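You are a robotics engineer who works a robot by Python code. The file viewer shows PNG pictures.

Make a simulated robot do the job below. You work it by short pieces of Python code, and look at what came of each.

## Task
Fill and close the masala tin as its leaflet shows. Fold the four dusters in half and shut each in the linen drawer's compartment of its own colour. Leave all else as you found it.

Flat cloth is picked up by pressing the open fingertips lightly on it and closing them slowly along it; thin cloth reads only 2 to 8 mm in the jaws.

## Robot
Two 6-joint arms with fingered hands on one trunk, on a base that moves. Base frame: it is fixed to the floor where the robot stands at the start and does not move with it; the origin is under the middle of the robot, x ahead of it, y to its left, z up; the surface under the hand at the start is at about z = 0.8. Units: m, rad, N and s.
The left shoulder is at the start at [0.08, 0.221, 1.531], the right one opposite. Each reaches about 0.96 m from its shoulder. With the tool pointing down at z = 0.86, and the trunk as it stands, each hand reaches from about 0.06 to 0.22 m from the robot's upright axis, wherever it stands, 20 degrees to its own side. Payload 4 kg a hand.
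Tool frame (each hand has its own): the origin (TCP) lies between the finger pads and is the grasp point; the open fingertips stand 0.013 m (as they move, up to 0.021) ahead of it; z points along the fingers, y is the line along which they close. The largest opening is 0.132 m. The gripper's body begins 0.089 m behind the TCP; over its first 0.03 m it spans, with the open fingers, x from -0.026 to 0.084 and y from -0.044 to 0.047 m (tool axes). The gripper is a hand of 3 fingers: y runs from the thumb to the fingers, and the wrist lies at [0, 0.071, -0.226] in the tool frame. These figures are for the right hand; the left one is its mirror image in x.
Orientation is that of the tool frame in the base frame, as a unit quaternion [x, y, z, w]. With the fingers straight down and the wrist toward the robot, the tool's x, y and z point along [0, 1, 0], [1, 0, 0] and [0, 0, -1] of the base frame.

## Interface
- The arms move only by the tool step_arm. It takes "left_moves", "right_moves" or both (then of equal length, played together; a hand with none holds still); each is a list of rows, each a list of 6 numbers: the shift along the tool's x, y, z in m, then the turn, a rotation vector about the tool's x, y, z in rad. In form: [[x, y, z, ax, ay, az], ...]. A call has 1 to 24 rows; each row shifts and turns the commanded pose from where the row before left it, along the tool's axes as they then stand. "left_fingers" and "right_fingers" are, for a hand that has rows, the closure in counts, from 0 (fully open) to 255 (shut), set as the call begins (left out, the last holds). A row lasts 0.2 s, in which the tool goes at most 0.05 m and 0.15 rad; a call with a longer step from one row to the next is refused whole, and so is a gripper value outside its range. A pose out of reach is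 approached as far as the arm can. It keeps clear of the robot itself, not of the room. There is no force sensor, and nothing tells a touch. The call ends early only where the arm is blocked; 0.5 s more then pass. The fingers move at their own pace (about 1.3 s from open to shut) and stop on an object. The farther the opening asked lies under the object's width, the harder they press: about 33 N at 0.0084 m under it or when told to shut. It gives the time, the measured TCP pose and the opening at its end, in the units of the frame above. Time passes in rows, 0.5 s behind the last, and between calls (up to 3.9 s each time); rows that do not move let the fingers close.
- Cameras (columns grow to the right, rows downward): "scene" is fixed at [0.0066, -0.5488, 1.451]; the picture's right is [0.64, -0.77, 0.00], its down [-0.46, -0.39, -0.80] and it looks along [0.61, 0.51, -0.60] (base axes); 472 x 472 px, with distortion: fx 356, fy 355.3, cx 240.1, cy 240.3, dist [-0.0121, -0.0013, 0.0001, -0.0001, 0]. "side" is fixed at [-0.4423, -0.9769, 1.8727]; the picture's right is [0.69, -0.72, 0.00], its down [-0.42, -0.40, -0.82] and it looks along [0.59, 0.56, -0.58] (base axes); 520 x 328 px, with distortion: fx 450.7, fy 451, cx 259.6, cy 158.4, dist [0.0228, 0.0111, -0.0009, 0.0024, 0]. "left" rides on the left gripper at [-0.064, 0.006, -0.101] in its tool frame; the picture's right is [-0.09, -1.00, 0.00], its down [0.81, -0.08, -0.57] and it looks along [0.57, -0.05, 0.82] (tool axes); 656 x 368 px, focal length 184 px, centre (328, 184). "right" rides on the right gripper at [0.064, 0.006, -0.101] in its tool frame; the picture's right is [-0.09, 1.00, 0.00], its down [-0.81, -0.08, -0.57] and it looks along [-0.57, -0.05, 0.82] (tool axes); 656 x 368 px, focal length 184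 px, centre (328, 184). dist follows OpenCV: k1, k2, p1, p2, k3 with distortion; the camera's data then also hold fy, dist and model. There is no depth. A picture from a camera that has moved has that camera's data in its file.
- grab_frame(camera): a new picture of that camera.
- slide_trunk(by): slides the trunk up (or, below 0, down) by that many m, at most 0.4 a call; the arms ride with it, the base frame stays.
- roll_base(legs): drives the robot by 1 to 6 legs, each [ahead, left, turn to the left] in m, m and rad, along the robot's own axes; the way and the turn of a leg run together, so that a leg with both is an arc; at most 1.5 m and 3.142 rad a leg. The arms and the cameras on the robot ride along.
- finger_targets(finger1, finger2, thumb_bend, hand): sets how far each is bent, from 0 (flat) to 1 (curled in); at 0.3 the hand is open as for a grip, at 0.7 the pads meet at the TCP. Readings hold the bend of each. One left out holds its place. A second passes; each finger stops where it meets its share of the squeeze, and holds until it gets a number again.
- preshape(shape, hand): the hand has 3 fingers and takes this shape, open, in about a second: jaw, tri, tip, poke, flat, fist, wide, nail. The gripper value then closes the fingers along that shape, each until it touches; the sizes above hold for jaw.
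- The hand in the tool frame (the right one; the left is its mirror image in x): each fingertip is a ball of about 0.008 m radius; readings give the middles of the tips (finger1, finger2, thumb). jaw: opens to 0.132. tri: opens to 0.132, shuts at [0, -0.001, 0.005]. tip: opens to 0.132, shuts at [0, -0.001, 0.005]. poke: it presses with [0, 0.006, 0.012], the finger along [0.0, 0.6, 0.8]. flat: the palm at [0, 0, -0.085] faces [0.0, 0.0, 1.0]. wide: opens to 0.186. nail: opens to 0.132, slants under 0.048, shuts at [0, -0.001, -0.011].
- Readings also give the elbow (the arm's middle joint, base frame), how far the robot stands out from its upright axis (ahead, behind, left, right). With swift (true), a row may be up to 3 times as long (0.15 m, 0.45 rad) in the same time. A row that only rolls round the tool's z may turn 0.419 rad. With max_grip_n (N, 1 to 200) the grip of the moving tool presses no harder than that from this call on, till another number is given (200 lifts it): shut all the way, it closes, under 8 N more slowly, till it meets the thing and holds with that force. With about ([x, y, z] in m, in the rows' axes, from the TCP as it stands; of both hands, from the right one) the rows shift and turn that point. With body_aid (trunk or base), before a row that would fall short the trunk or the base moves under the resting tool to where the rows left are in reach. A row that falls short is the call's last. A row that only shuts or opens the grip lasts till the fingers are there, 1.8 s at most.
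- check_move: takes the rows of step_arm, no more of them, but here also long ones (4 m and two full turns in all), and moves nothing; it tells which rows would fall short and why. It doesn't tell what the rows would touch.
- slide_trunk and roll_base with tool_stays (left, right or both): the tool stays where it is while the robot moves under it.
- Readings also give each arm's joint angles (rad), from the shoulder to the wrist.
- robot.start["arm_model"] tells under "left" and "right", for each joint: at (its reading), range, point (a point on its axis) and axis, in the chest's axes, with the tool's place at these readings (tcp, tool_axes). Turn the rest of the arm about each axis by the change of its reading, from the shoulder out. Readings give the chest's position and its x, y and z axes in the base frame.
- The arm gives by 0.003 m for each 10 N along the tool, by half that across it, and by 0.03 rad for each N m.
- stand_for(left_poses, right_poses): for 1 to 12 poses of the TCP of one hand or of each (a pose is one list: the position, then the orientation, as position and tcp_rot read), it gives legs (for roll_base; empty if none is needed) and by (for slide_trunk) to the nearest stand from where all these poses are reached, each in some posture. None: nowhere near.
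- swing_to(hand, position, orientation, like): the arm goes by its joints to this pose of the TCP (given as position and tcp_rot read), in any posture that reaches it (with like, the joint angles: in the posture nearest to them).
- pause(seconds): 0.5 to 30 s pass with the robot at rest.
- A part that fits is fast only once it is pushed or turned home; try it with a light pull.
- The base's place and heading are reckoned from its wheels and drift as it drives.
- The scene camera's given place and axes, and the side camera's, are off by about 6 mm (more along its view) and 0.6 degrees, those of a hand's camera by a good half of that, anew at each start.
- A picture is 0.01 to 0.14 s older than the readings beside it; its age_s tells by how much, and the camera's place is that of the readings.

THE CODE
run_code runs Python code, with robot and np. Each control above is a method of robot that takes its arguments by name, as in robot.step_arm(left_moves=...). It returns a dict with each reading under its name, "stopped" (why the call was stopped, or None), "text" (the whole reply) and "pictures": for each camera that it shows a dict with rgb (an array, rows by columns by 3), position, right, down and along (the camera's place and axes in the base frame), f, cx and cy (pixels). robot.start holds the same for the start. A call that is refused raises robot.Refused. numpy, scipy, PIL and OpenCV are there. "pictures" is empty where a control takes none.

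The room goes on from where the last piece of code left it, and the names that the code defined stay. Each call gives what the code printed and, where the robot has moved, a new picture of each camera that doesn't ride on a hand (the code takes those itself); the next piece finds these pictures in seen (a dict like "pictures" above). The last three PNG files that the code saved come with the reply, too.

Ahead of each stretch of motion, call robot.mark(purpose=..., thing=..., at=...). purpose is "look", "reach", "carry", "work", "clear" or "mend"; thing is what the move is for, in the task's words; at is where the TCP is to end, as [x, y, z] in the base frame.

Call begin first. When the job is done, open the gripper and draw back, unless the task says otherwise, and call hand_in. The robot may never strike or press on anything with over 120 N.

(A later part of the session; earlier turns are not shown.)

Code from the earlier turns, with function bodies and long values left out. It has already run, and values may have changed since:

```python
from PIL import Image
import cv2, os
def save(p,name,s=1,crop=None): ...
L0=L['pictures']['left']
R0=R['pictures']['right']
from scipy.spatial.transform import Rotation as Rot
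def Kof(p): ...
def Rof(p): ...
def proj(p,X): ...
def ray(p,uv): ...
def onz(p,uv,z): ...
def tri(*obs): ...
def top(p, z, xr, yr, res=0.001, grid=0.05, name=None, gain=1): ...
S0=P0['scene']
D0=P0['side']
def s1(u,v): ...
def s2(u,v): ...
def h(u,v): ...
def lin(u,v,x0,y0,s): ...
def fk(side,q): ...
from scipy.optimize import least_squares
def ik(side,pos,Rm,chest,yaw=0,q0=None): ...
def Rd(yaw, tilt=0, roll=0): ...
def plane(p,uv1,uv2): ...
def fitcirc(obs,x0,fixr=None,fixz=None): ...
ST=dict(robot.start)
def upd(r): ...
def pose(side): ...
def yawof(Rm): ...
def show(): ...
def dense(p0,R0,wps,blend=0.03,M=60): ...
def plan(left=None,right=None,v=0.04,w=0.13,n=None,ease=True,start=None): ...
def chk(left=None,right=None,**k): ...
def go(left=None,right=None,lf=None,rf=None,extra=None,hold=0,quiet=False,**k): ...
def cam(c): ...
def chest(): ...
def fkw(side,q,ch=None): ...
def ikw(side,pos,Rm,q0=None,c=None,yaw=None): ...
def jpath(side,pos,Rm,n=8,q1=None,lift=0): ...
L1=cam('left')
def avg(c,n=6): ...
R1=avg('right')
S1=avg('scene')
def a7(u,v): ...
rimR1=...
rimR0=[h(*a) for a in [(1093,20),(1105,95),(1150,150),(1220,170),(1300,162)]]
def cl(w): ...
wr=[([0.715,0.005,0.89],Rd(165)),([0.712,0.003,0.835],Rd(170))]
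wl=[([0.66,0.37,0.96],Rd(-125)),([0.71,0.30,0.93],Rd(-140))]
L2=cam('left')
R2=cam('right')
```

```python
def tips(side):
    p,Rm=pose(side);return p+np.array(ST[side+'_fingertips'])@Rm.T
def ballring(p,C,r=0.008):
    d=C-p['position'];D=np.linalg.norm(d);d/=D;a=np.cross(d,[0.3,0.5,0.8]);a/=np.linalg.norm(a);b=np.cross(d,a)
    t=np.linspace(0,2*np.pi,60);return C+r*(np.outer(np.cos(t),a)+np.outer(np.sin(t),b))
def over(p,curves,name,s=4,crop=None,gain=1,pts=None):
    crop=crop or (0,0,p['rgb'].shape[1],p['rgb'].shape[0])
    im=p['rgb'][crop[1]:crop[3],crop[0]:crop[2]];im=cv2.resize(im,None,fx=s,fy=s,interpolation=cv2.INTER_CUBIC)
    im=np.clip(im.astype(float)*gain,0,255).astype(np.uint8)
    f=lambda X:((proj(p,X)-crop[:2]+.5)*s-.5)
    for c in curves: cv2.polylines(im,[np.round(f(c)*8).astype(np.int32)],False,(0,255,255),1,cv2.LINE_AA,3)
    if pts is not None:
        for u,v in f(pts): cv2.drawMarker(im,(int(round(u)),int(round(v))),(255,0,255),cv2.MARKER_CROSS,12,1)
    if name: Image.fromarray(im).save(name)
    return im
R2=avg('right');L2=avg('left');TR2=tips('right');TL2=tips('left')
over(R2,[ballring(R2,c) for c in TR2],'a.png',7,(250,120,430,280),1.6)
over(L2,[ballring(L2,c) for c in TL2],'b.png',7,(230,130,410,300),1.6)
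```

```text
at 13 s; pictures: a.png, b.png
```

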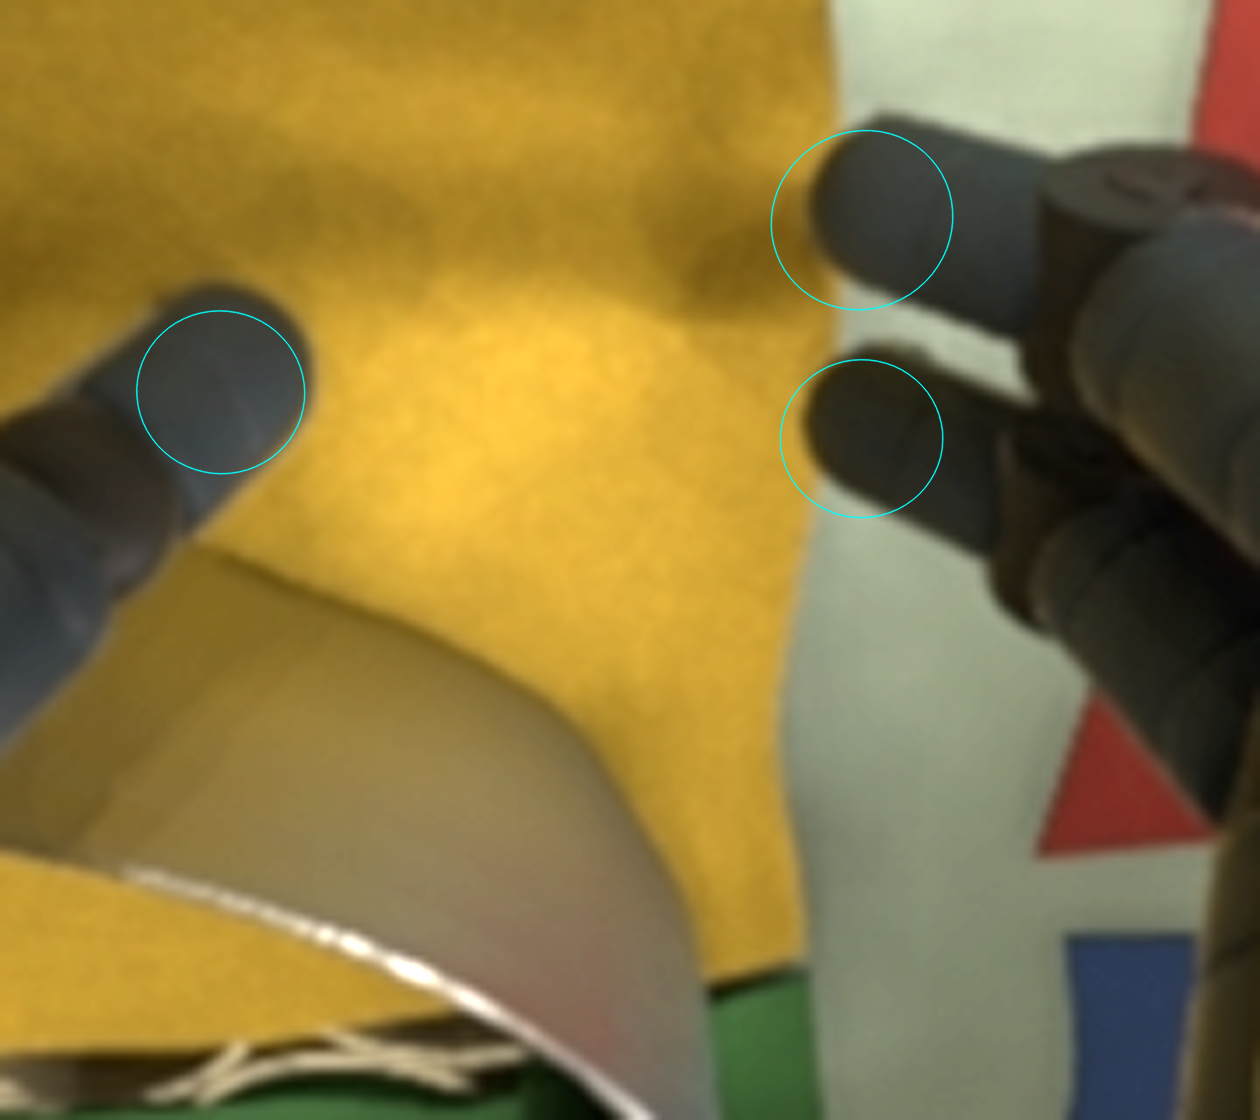

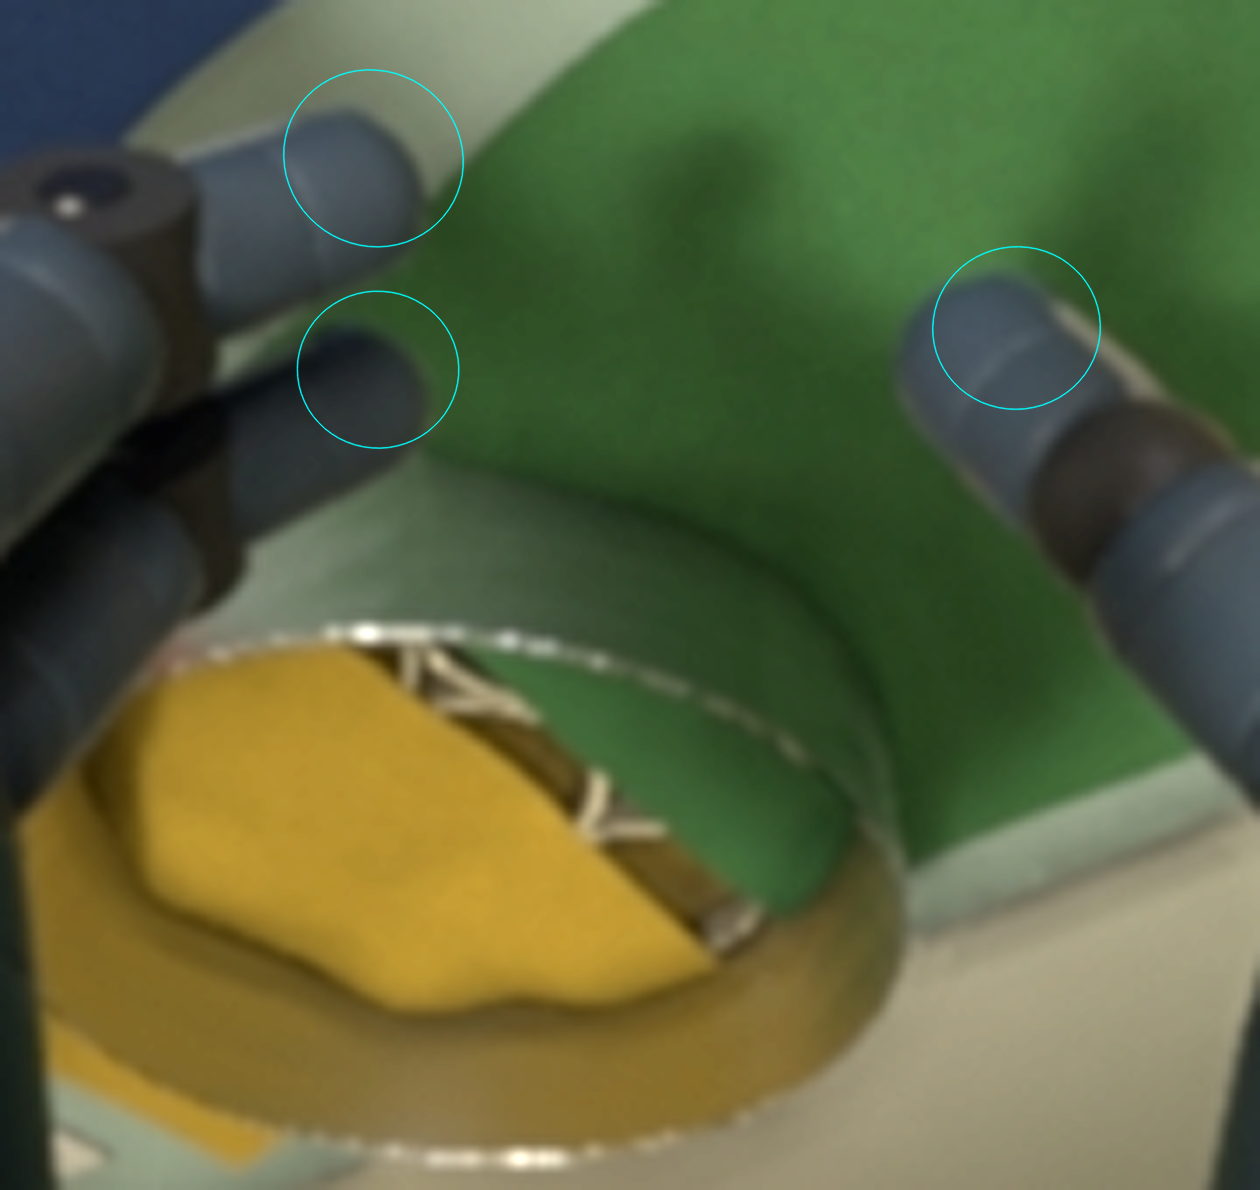

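```python
def corr(p,x,b=None):
    q=dict(p);Rc=Rof(p);Rn=Rot.from_rotvec(x[3:6]).as_matrix()@Rc;pos=p['position']+Rc.T@x[:3]
    if b is not None:
        Rz=Rot.from_euler('z',b[2]).as_matrix();o=np.array([0.2,0.05,0]);pos=o+Rz@(pos-o)+[b[0],b[1],0];Rn=Rn@Rz.T
    q.update(position=pos,right=Rn[0],down=Rn[1],along=Rn[2]);return q
def sub(p,uv,win=4):
    g=p['rgb'].astype(np.float32);u,v=int(uv[0]),int(uv[1])
    pat=g[max(v-5,0):v+6,max(u-5,0):u+6].reshape(-1,3);d=np.linalg.svd(pat-pat.mean(0))[2][0]
    c=cv2.cornerSubPix((g@d.astype(np.float32)).astype(np.float32),np.array([[uv]],np.float32),(win,win),(-1,-1),(3,50,1e-3))[0,0]
    return tuple(c) if np.hypot(*(c-uv))<2 else uv
PIC={'R0':(R0,'right',0),'L0':(L0,'left',0),'R1':(R1,'right',1),'L1':(L1,'left',1),'R2':(R2,'right',1),'L2':(L2,'left',1),'S':(S0,'scene',None),'D':(D0,'side',None)}
PTS={
 'redFL':{'R1':h(851,219),'R2':h(797,484),'L1':h(240,380),'S':s1(910,535)},
 'bluFR':{'R1':h(876,239),'R2':h(805,507),'L1':h(260,374)},
 'bluNR':{'R2':h(1248,482),'S':s1(536,678),'D':s2(532,549)},
 'redNL':{'R2':h(1284,448),'S':s1(565,700),'D':s2(556,569)},
 'redFR':{'R0':h(745,358),'S':s1(1184,717),'D':s2(1004,602)},
 'redNR':{'S':s1(822,940),'D':s2(742,731)},
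 'yelNR':{'R0':h(800,349),'S':s1(1222,680),'D':s2(1036,576),'L1':h(5,400)},
 'yelFR':{'R1':h(317,245),'R0':h(1117,365),'L2':h(528,592)},
 'grnFL':{'R1':h(741,536),'L2':h(937,425)},
 'bluFL':{'L2':h(784,76),'S':s1(674,384),'D':s2(625,332)},
 'grnNL':{'L2':h(826,143),'S':s1(714,362),'D':s2(655,314)},
}
for k,o in PTS.items():
    for n_,uv in o.items():
        if uv[0]>6: o[n_]=sub(PIC[n_][0],uv,3 if n_ in 'SD' else 4)
FLAT=set(PTS)
PTS['white']={'L0':h(325,86),'L1':h(676,279),'R1':h(1221,459),'S':s1(421,326),'D':s2(430,280)}
PTS['brown']={'L0':h(511,131),'L1':h(687,142),'S':s1(326,362),'D':s2(357,308)}
PTS['stand']={'R1':h(288,173),'L1':h(135,528)}
TIP=[('right',R2,TR2,[lin(*a,250,120,7) for a in[(898,200),(885,421),(230,364)]]),('left',L2,TL2,[lin(*a,230,130,7) for a in[(336,197),(350,402),(982,358)]])]
CN=['left','right','scene','side']
def ba(nst=2):
    names=list(PTS);X0=np.array([tri(*[(PIC[n][0],np.array(uv)) for n,uv in PTS[k].items()])[0] for k in names])
    def un(x):
        C={c:x[6*i:6*i+6] for i,c in enumerate(CN)};B={1:None,None:None};B[0]=x[24:27]
        for s in range(2,nst):B[s]=x[27+3*(s-2):30+3*(s-2)]
        k=27+3*(nst-2);return C,B,x[k],x[k+1:].reshape(-1,3)
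    def f(x):
        C,B,zt,X=un(x);o=[];cp={n:corr(p,C[c],B[s]) for n,(p,c,s) in PIC.items()}
        for k,Xk in zip(names,X):
            for n,uv in PTS[k].items(): o+=list((proj(cp[n],Xk)[0]-uv)/0.7)
            if k in FLAT:o.append((Xk[2]-zt)/0.001)
        for c,p,T,uvs in TIP: o+=list(((proj(corr(p,C[c]),T)-uvs)/1.0).ravel())
        for c in CN: o+=list(C[c][:3]/(0.003 if c in('left','right') else 0.008))+list(C[c][3:]/(0.006 if c in('left','right') else 0.01))
        for s,b in B.items():
            if b is not None:o+=list(b/[0.006,0.006,0.008])
        return np.array(o)
    r=least_squares(f,np.r_[np.zeros(27+3*(nst-2)),0.8,X0.ravel()],loss='soft_l1',x_scale=0.01)
    C,B,zt,X=un(r.x);cov=np.linalg.inv(r.jac.T@r.jac);k=27+3*(nst-2)
    print('zt',zt,'+-',np.sqrt(cov[k,k]));print(C,B)
    cp={n:corr(p,C[c],B[s]) for n,(p,c,s) in PIC.items()}
    for k,Xk in zip(names,X):print(k,Xk,{n:(proj(cp[n],Xk)[0]-uv).round(1).tolist() for n,uv in PTS[k].items()})
    for c,p,T,uvs in TIP:print(c,(proj(corr(p,C[c]),T)-uvs).round(1).tolist())
    return C,B,cp
CAL,BO,CP=ba()
rimL2=[lin(*a,230,130,7) for a in[(220,655),(367,633),(510,639),(600,662),(720,705),(792,747),(905,920),(760,1110),(650,1145),(535,1158),(440,1157),(290,1138)]]
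rimR2=[h(*a) for a in[(540,490),(600,509),(670,545),(708,605),(660,668),(300,637),(220,550),(265,495)]]
print(fitcirc([(CP['R1'],rimR1),(CP['R0'],rimR0),(CP['L2'],rimL2),(CP['R2'],rimR2)],np.array([0.84,0.11,0.85,0.1])))
```

```text
zt 0.8017611566772409 +- 0.0013959540794813436
{'left': array([ 0.0034, -0.0036,  0.0016,  0.0041,  0.0042,  0.0047]), 'right': array([-0.0023,  0.0014,  0.0048,  0.0023, -0.0056,  0.0021]), 'scene': array([-0.0046,  0.0002, -0.0046, -0.0037,  0.0046,  0.0035]), 'side': array([-0.002 , -0.0003,  0.0008,  0.0001,  0.0006,  0.0026])} {1: None, None: None, 0: array([ 0.0004, -0.0002,  0.0021])}
redFL [0.6665 0.1336 0.8015] {'R1': [0.3, 0.2], 'R2': [0.1, -0.3], 'L1': [-0.1, 0.2], 'S': [0.3, -0.3]}
bluFR [0.6627 0.1567 0.8014] {'R1': [0.2, -0.2], 'R2': [-0.0, 0.0], 'L1': [0.0, 0.5]}
bluNR [0.4163 0.1969 0.8025] {'R2': [-0.1, -0.2], 'S': [-0.2, 0.2], 'D': [-0.1, 0.1]}
redNL [0.4157 0.17   0.8023] {'R2': [-0.1, -0.0], 'S': [-0.1, 0.1], 'D': [0.0, 0.6]}
redFR [ 0.6323 -0.1115  0.8016] {'R0': [0.1, 0.2], 'S': [-0.1, 0.1], 'D': [-0.3, -0.2]}
redNR [ 0.3831 -0.0765  0.8018] {'S': [0.0, 0.0], 'D': [-0.1, -0.1]}
yelNR [ 0.6719 -0.1069  0.8015] {'R0': [0.2, 0.1], 'S': [-0.1, -0.2], 'D': [0.0, -0.2], 'L1': [-0.1, -0.3]}
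yelFR [ 0.9199 -0.1433  0.8016] {'R1': [0.2, 0.2], 'R0': [0.0, 0.7], 'L2': [-0.2, -0.3]}
grnFL [0.9831 0.3674 0.8019] {'R1': [-0.1, -0.0], 'L2': [0.0, -0.1]}
bluFL [0.697  0.4025 0.8015] {'L2': [-0.1, -0.1], 'S': [0.4, -0.4], 'D': [-0.1, -0.4]}
grnNL [0.7348 0.4025 0.802 ] {'L2': [0.1, -0.1], 'S': [0.2, 0.1], 'D': [1.4, 0.6]}
white [0.578  0.5321 0.8512] {'L0': [0.1, 0.0], 'L1': [-0.1, 0.7], 'R1': [0.1, -0.3], 'S': [-0.2, 0.2], 'D': [-0.5, 0.0]}
brown [0.5067 0.5405 0.8496] {'L0': [0.0, 0.2], 'L1': [-0.3, 0.1], 'S': [-0.1, 0.1], 'D': [0.2, -0.2]}
stand [ 0.878  -0.1656  0.8062] {'R1': [0.0, -0.1], 'L1': [0.1, 0.1]}
right [[-0.8, -1.1], [0.4, -0.0], [-0.7, 1.0]]
left [[0.4, -1.2], [-0.5, -0.6], [1.0, 0.3]]
(array([0.8259, 0.1125, 0.86  , 0.1049]), array([ 0.5,  0.4, -0.1,  0. ,  0.1,  0.3,  0.4,  0.8,  0.3, -0.3,  0.1,
       -0.2,  0.7,  0.2, -0.2, -0.1, -1.2, -0.6,  0.3, -0.3, -1.3,  0.4,
       -0. , -0.5,  0.1, -0.2, -0.3, -0.4, -0.6, -0.4, -0.2, -0.2, -1. ,
        0.5,  0.6, -0.1,  1.3, -1.6,  0.7,  1.1, -0.4]))
at 13 s; pictures: none, as the robot has not moved
```

```python
def cc(c,n=2): return corr(avg(c,n),CAL[c])
print(onz(CP['R2'],[h(735,230),h(738,300),h(731,390)],0.802))
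go(right=[([0.716,0.003,0.8125],Rd(170))],n=3);show()
print(ST['right_fingertips'])
robot.mark(purpose='reach',thing='yellow duster',at=[0.716,0.003,0.812])
def shut(sides,val=255,grip=7,n=1):
    a={}
    for s in sides: a[s+'_moves']=[[0.]*6]*n;a[s+'_fingers']=val
    r=upd(robot.step_arm(max_grip_n=grip,**a))
    for s in sides: print(s,'t',ST['time'],'w',ST[s+'_width'],pose(s)[0],ST[s+'_fingertips'])
    return r
```

```text
[[ 0.6805 -0.016   0.802 ]
 [ 0.683   0.0108  0.802 ]
 [ 0.6922  0.0549  0.802 ]]
right 3 rows; at [0.7155 0.004  0.8143] err mm [-0.5  1.   1.8] deg 0.4 w 0.047
left [0.7104 0.3019 0.9305] yaw -140.1 z [-0.002  0.001 -1.   ] w 0.0453 q [-0.04  0.04  0.    2.02 -0.45 -1.51 -2.5 ] elb [0.3363, 0.268, 1.035]
right [0.7155 0.004  0.8143] yaw 170.2 z [ 0.     0.006 -1.   ] w 0.047 q [-0.47  0.06  0.    1.64 -0.44 -1.15 -2.42] elb [0.341, -0.1419, 1.0353]
t 14.2 base [0.2037, 0.0517, 0.002] chest [0.2063, 0.0491, 1.4061] stopped None
[[0.0124, 0.0305, 0.0048], [-0.0117, 0.0316, 0.0047], [0.0, -0.0313, 0.0041]]
at 14 s; pictures: scene, side
```

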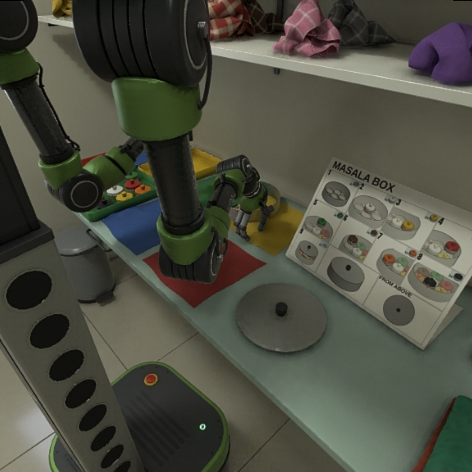

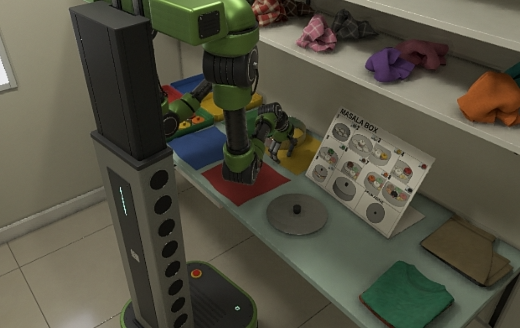

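```python
shut(['right'],255,7)
R3=cc('right');save(R3,'r.png',2)
```

```text
right t 15.1 w 0.0372 [0.7158 0.0045 0.8143] [[0.0115, 0.0297, 0.0047], [-0.0118, 0.0291, 0.0044], [0.0, -0.0232, 0.0038]]
at 15 s; pictures: scene, side, r.png
```

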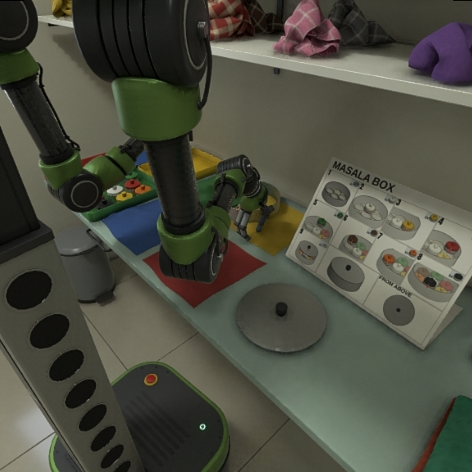

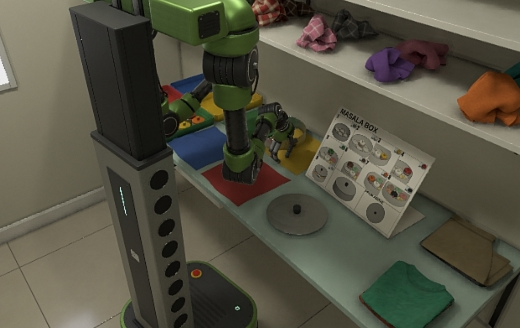

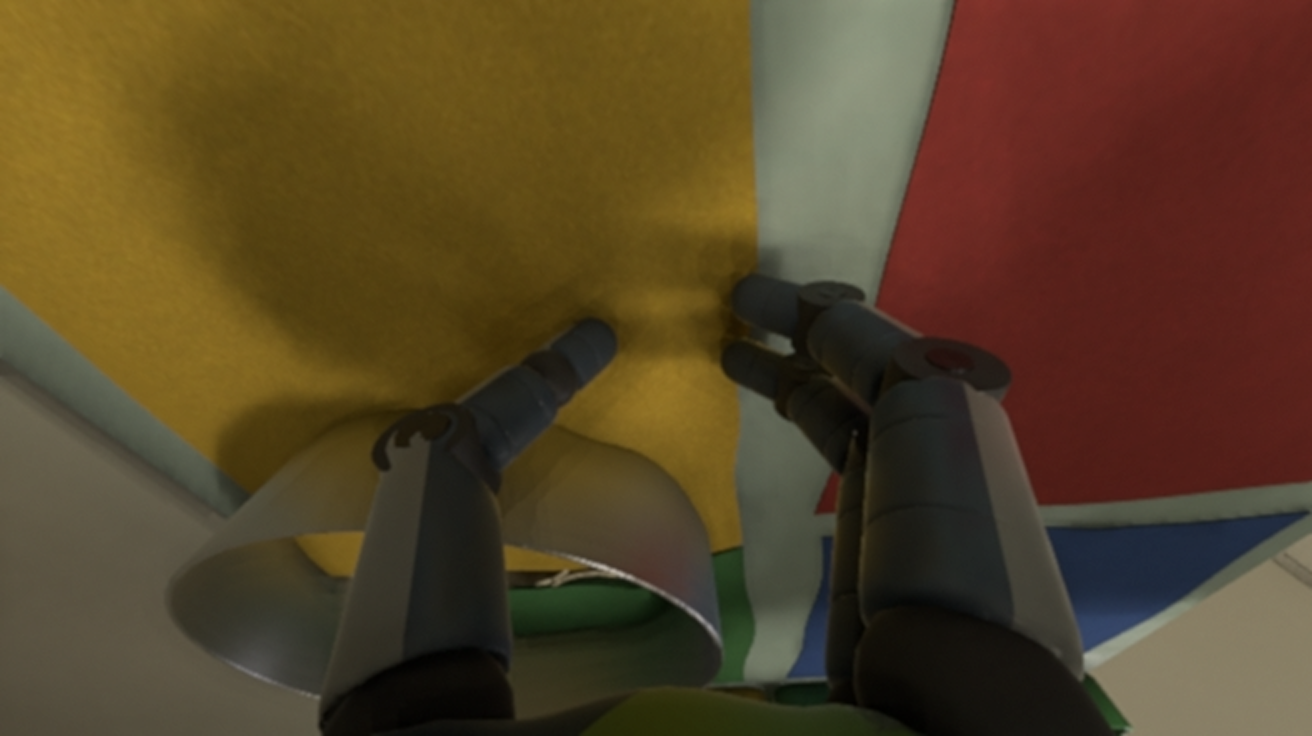

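```python
shut(['right'],215,200)
R3=cc('right');save(R3,'a.png',4,(200,80,460,330))
shut(['right'],255,200)
R3=cc('right');save(R3,'r.png',4,(200,80,460,330))
```

```text
right t 16.4 w 0.0117 [0.7166 0.0027 0.8142] [[0.0123, 0.0144, 0.0025], [-0.0122, 0.0126, 0.0027], [0.0006, 0.0012, -0.0022]]
right t 17.6 w 0.0056 [0.7161 0.0034 0.8134] [[0.0125, 0.0101, 0.0037], [-0.0128, 0.0087, 0.0025], [-0.0011, -0.0017, 0.0011]]
at 18 s; pictures: scene, side, a.png, r.png
```

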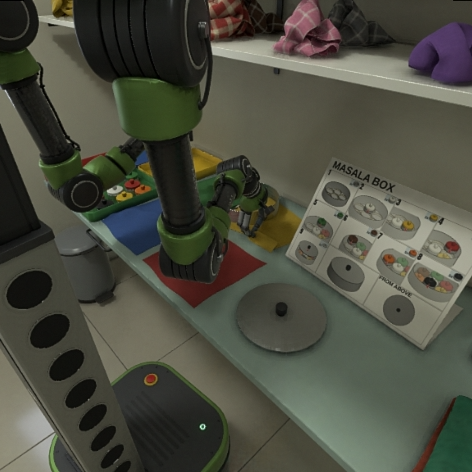

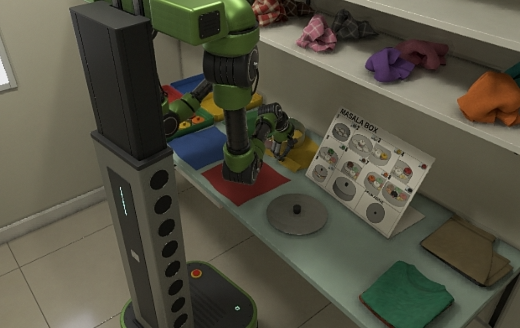

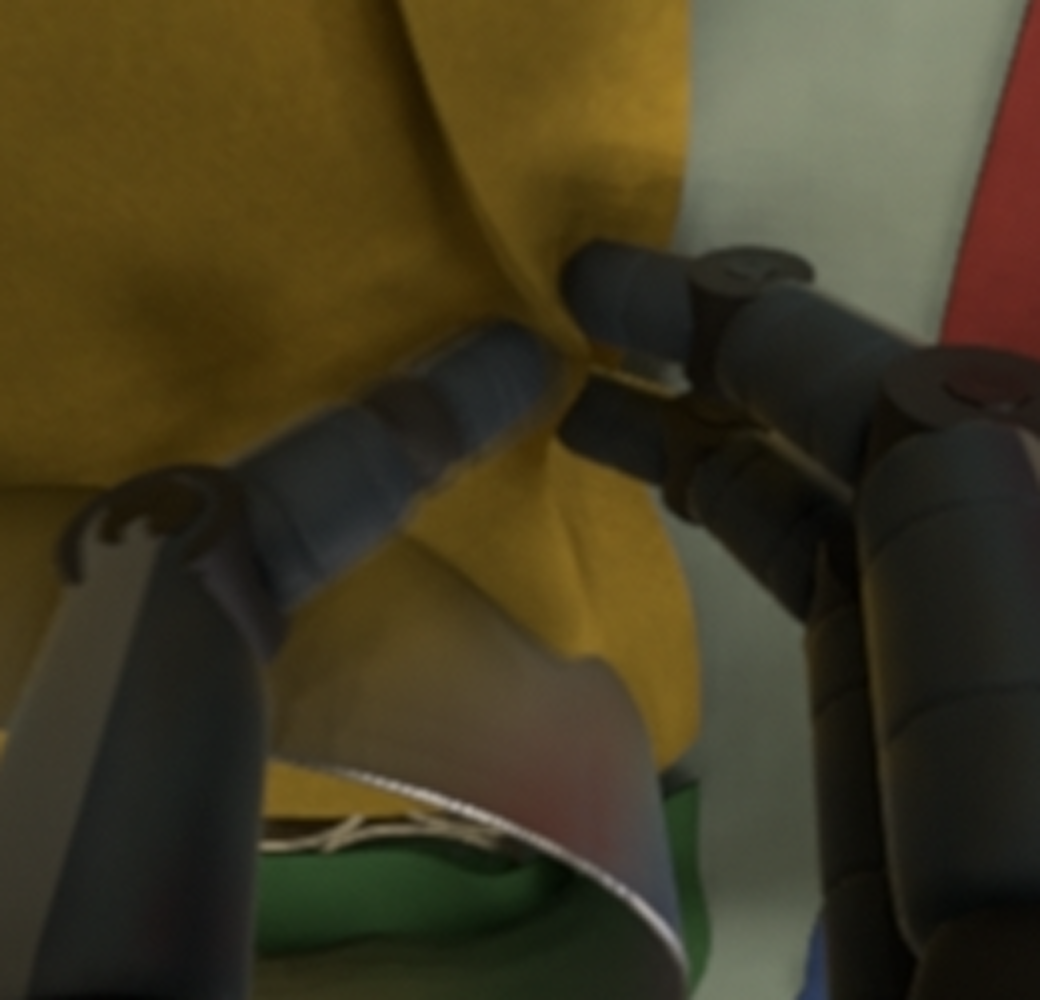

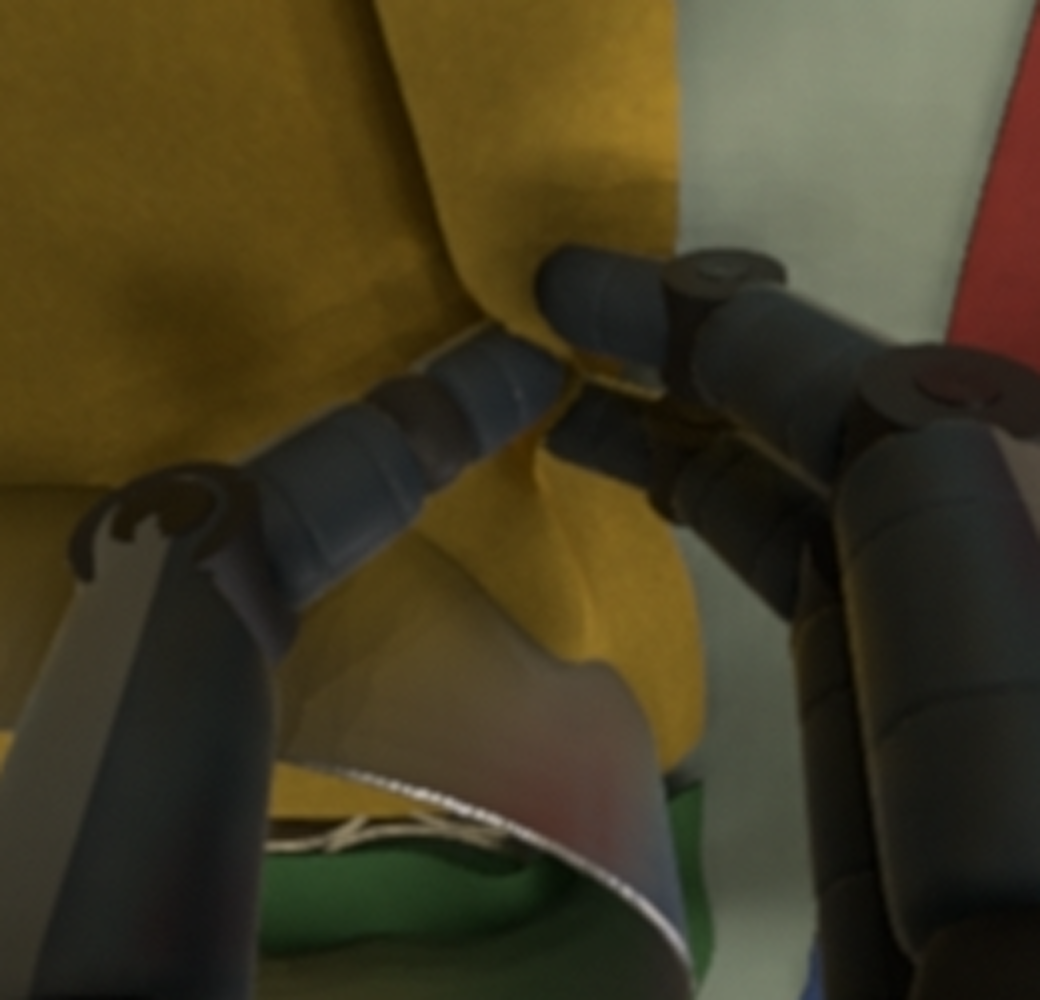

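```python
def circ(c,r,z): 
    t=np.linspace(0,2*np.pi,90);return np.c_[c[0]+r*np.cos(t),c[1]+r*np.sin(t),np.full(90,z)]
TIN=np.array([0.8259,0.1125])
La=cc('left');over(La,[circ(TIN,0.105,0.86)],'a.png',5,(200,150,420,330),1.5)
robot.mark(purpose='carry',thing='yellow duster, out of the masala tin',at=[0.745,0.03,0.89])
go(right=[([0.722,0.008,0.85],None),([0.742,0.028,0.885],None)],v=0.012)
La=cc('left');over(La,[circ(TIN,0.105,0.86)],'b.png',5,(200,150,420,330),1.5)
R3=cc('right');save(R3,'r.png',2)
```

```text
right 9 rows; at [0.742  0.0285 0.8834] err mm [ 0.   0.5 -1.6] deg 0.4 w 0.005
at 21 s; pictures: scene, side, a.png, b.png, r.png
```

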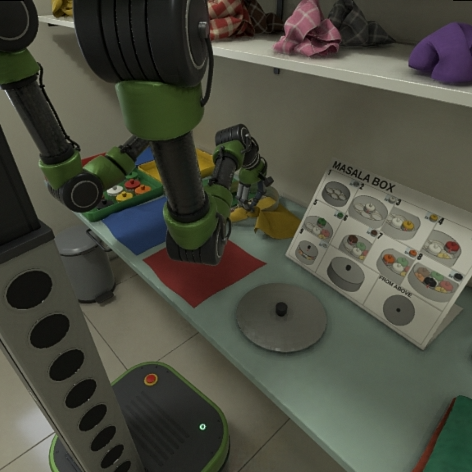

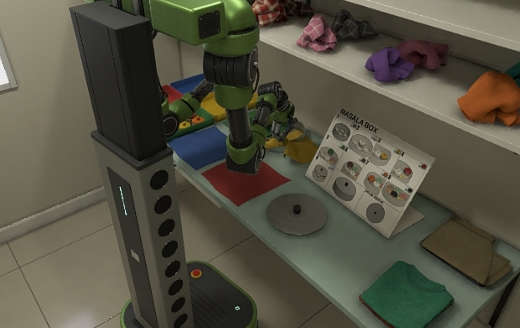

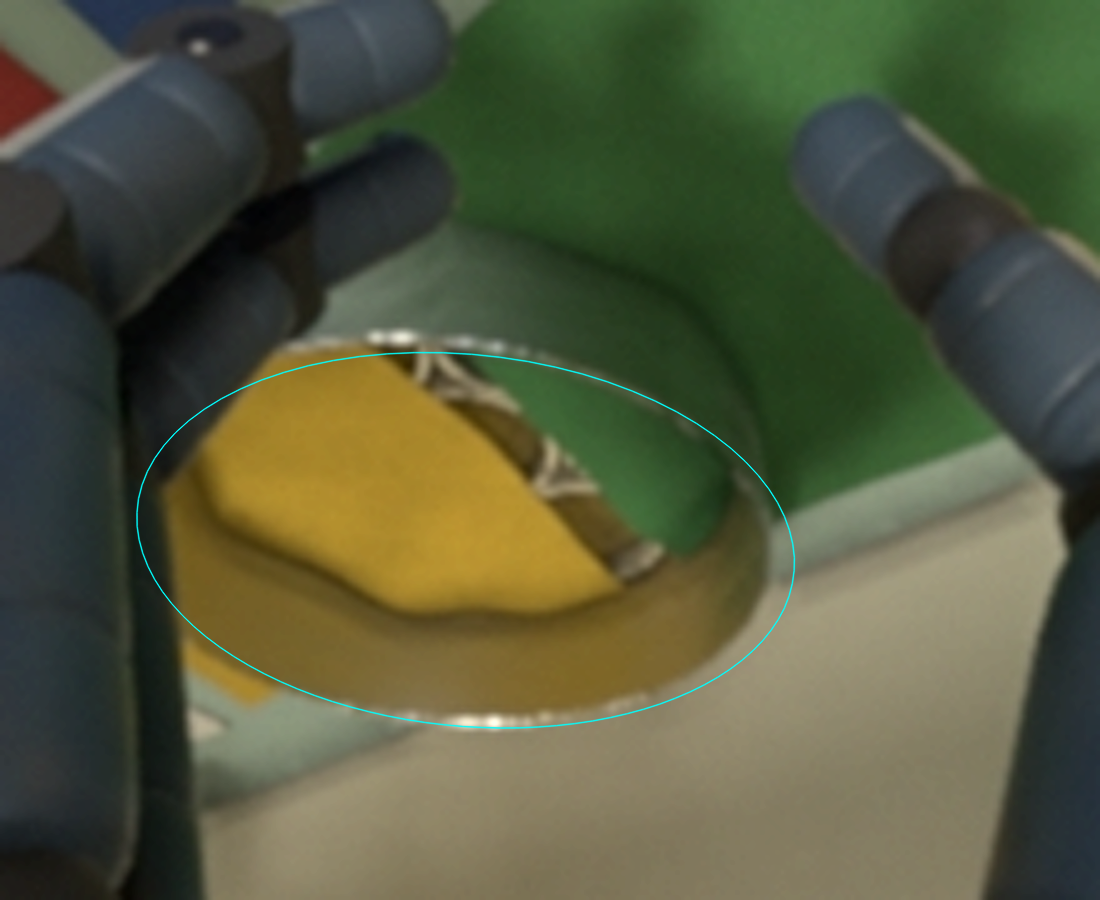

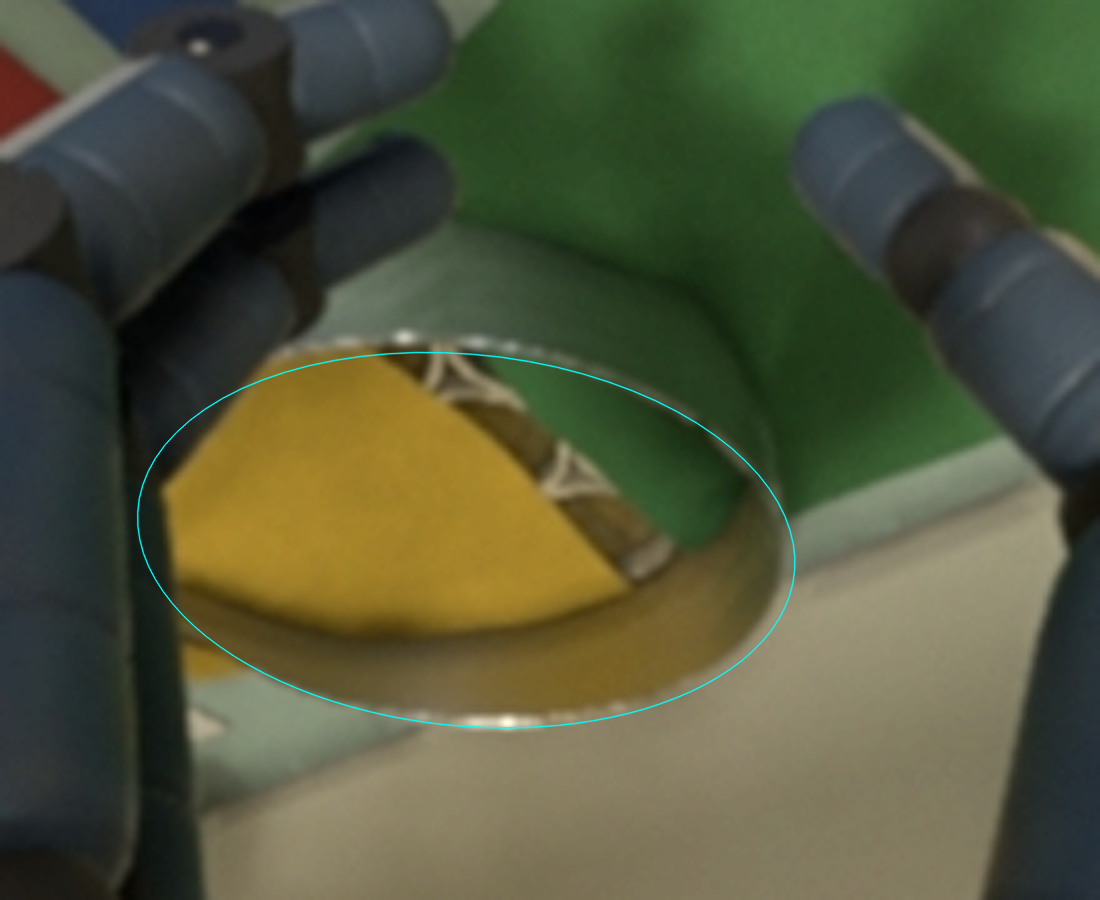

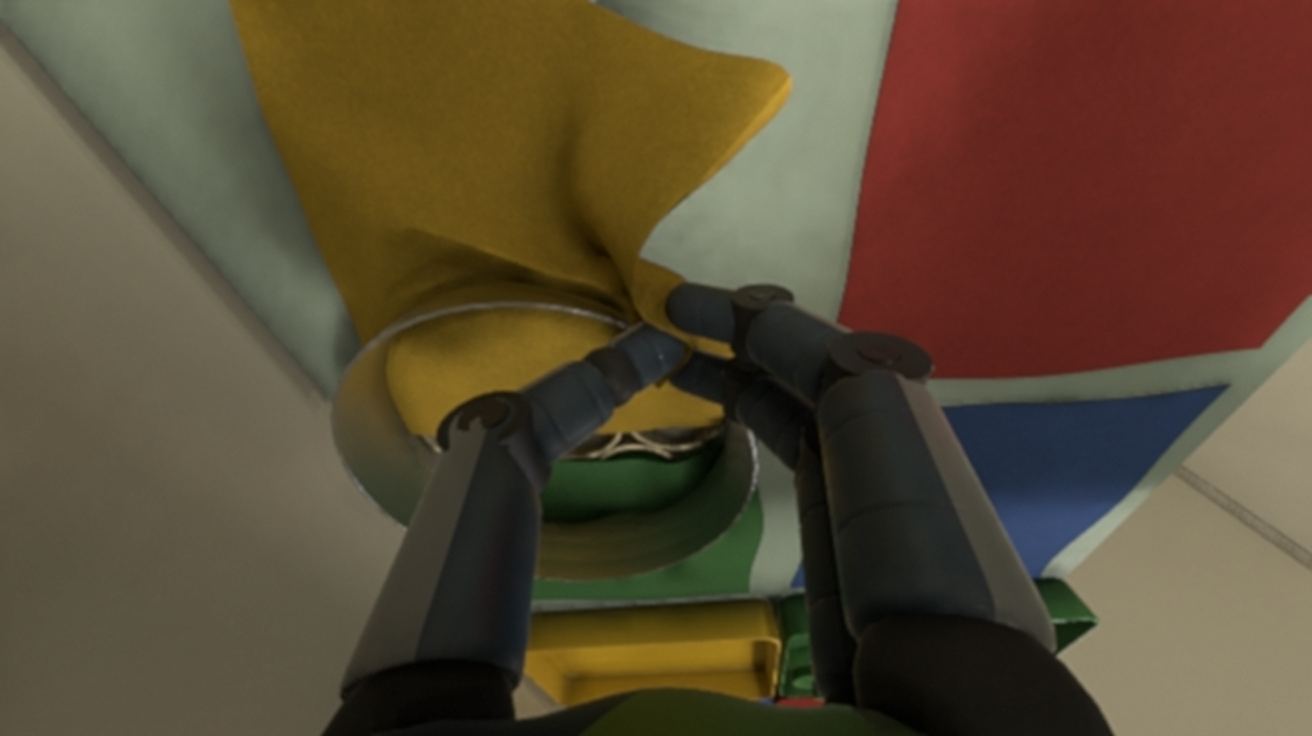

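```python
robot.mark(purpose='carry',thing='yellow duster, out of the masala tin',at=[0.77,0.045,0.945])
go(right=[([0.77,0.045,0.945],None)],v=0.012)
La=cc('left');over(La,[circ(TIN,0.105,0.86)],'b.png',5,(200,150,420,330),1.5)
R3=cc('right');save(R3,'r.png',2)
save(cam('scene'),'s.png',6,(180,120,330,270))
```

```text
right 8 rows; at [0.7698 0.0459 0.9455] err mm [-0.2  0.9  0.5] deg 0.2 w 0.0046
at 23 s; pictures: scene, side, b.png, r.png, s.png
```

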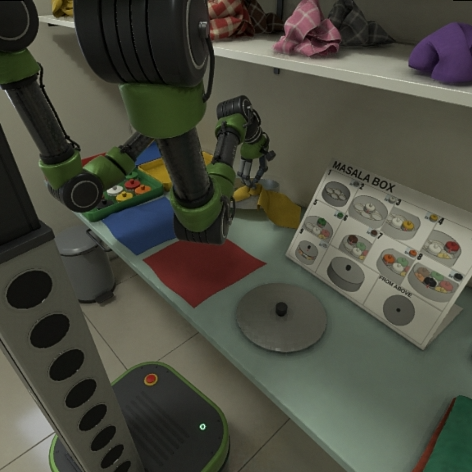

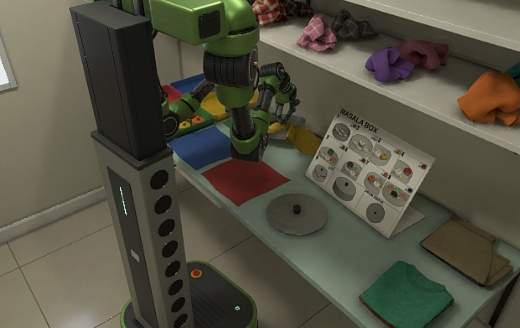

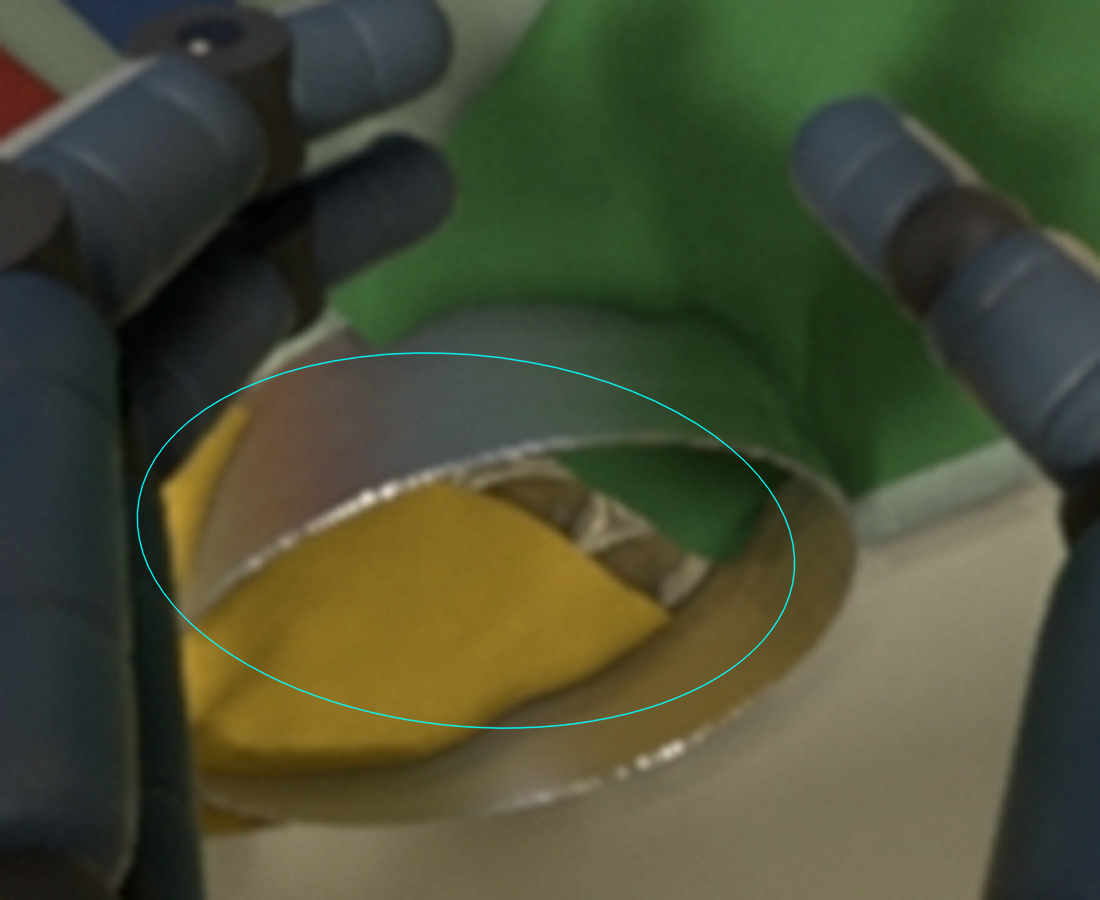

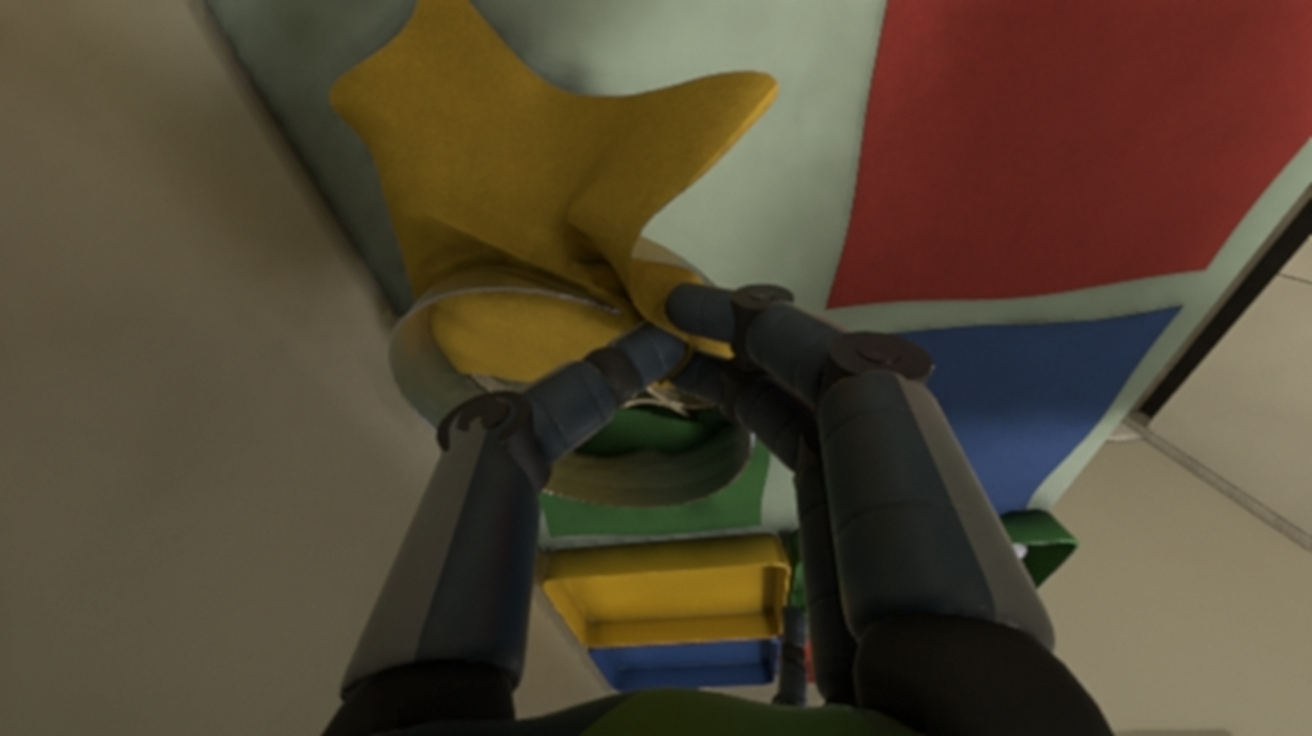

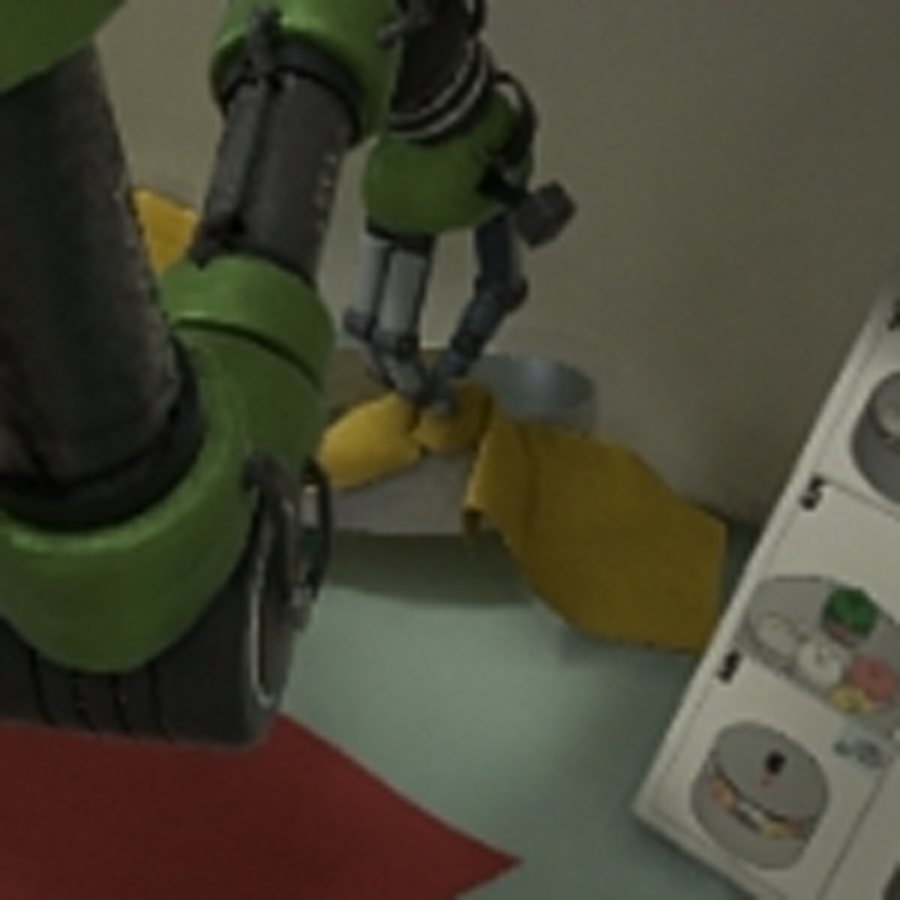

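```python
def Rz_(zdir,yaw):
    z=np.array(zdir,float);z/=np.linalg.norm(z);R0_=Rd(yaw);ax=np.cross([0,0,-1.],z);s=np.linalg.norm(ax)
    return (Rot.from_rotvec(ax/s*np.arctan2(s,-z[2])).as_matrix() if s>1e-9 else np.eye(3))@R0_
RLp=Rz_([0.1,-0.5,-0.86],-150)
for P_ in ([0.81,0.21,0.93],[0.826,0.15,0.83]):
    q,e,pts=ikw('left',P_,RLp);print(q.round(2),e,pts[5])
wl=[([0.80,0.22,0.93],RLp)];wr=[([0.742,0.026,0.875],None)]
chk(left=wl,right=wr,n=8)
robot.mark(purpose='mend',thing='masala tin caught on the yellow duster',at=[0.80,0.22,0.93])
go(left=wl,right=wr,n=8,lf=250);show()
La=cc('left');over(La,[circ(TIN,0.105,0.86)],'b.png',2,None,1.3)
R3=cc('right');over(R3,[circ(TIN,0.105,0.86)],'r.png',2,None,1.3)
```

```text
[ 0.04  0.2   0.    1.75  0.13 -1.25 -2.48] 4.261193856570813e-11 [0.7256 0.2905 1.1356]
[-0.09  0.21  0.    1.43  0.05 -0.95 -2.36] 2.2052164926992205e-09 [0.7416 0.2305 1.0356]
8 rows: every row is in reach
left fingertips at the last pose, as now bent (base frame): [[0.769, 0.211, 0.924], [0.781, 0.193, 0.936], [0.829, 0.231, 0.921]]
right fingertips at the last pose, as now bent (base frame): [[0.729, 0.015, 0.873], [0.736, 0.039, 0.872], [0.742, 0.025, 0.874]]
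left 8 rows; at [0.8033 0.2176 0.9298] err mm [ 3.3 -2.4 -0.2] deg 0.4 w 0.0022
right 8 rows; at [0.7424 0.025  0.8743] err mm [ 0.4 -1.  -0.7] deg 0.1 w 0.0046
left [0.8033 0.2176 0.9298] yaw -152.3 z [ 0.107 -0.498 -0.861] w 0.0022 q [ 0.06  0.17  0.    1.79  0.13 -1.26 -2.49] elb [0.3854, 0.2763, 1.0439]
right [0.7424 0.025  0.8743] yaw 170.0 z [ 0.005  0.004 -1.   ] w 0.0046 q [-0.49  0.16  0.    1.7  -0.43 -1.29 -2.47] elb [0.3707, -0.1222, 1.0416]
t 25.2 base [0.2037, 0.0517, 0.002] chest [0.2082, 0.0504, 1.4058] stopped None
at 25 s; pictures: scene, side, b.png, r.png
```

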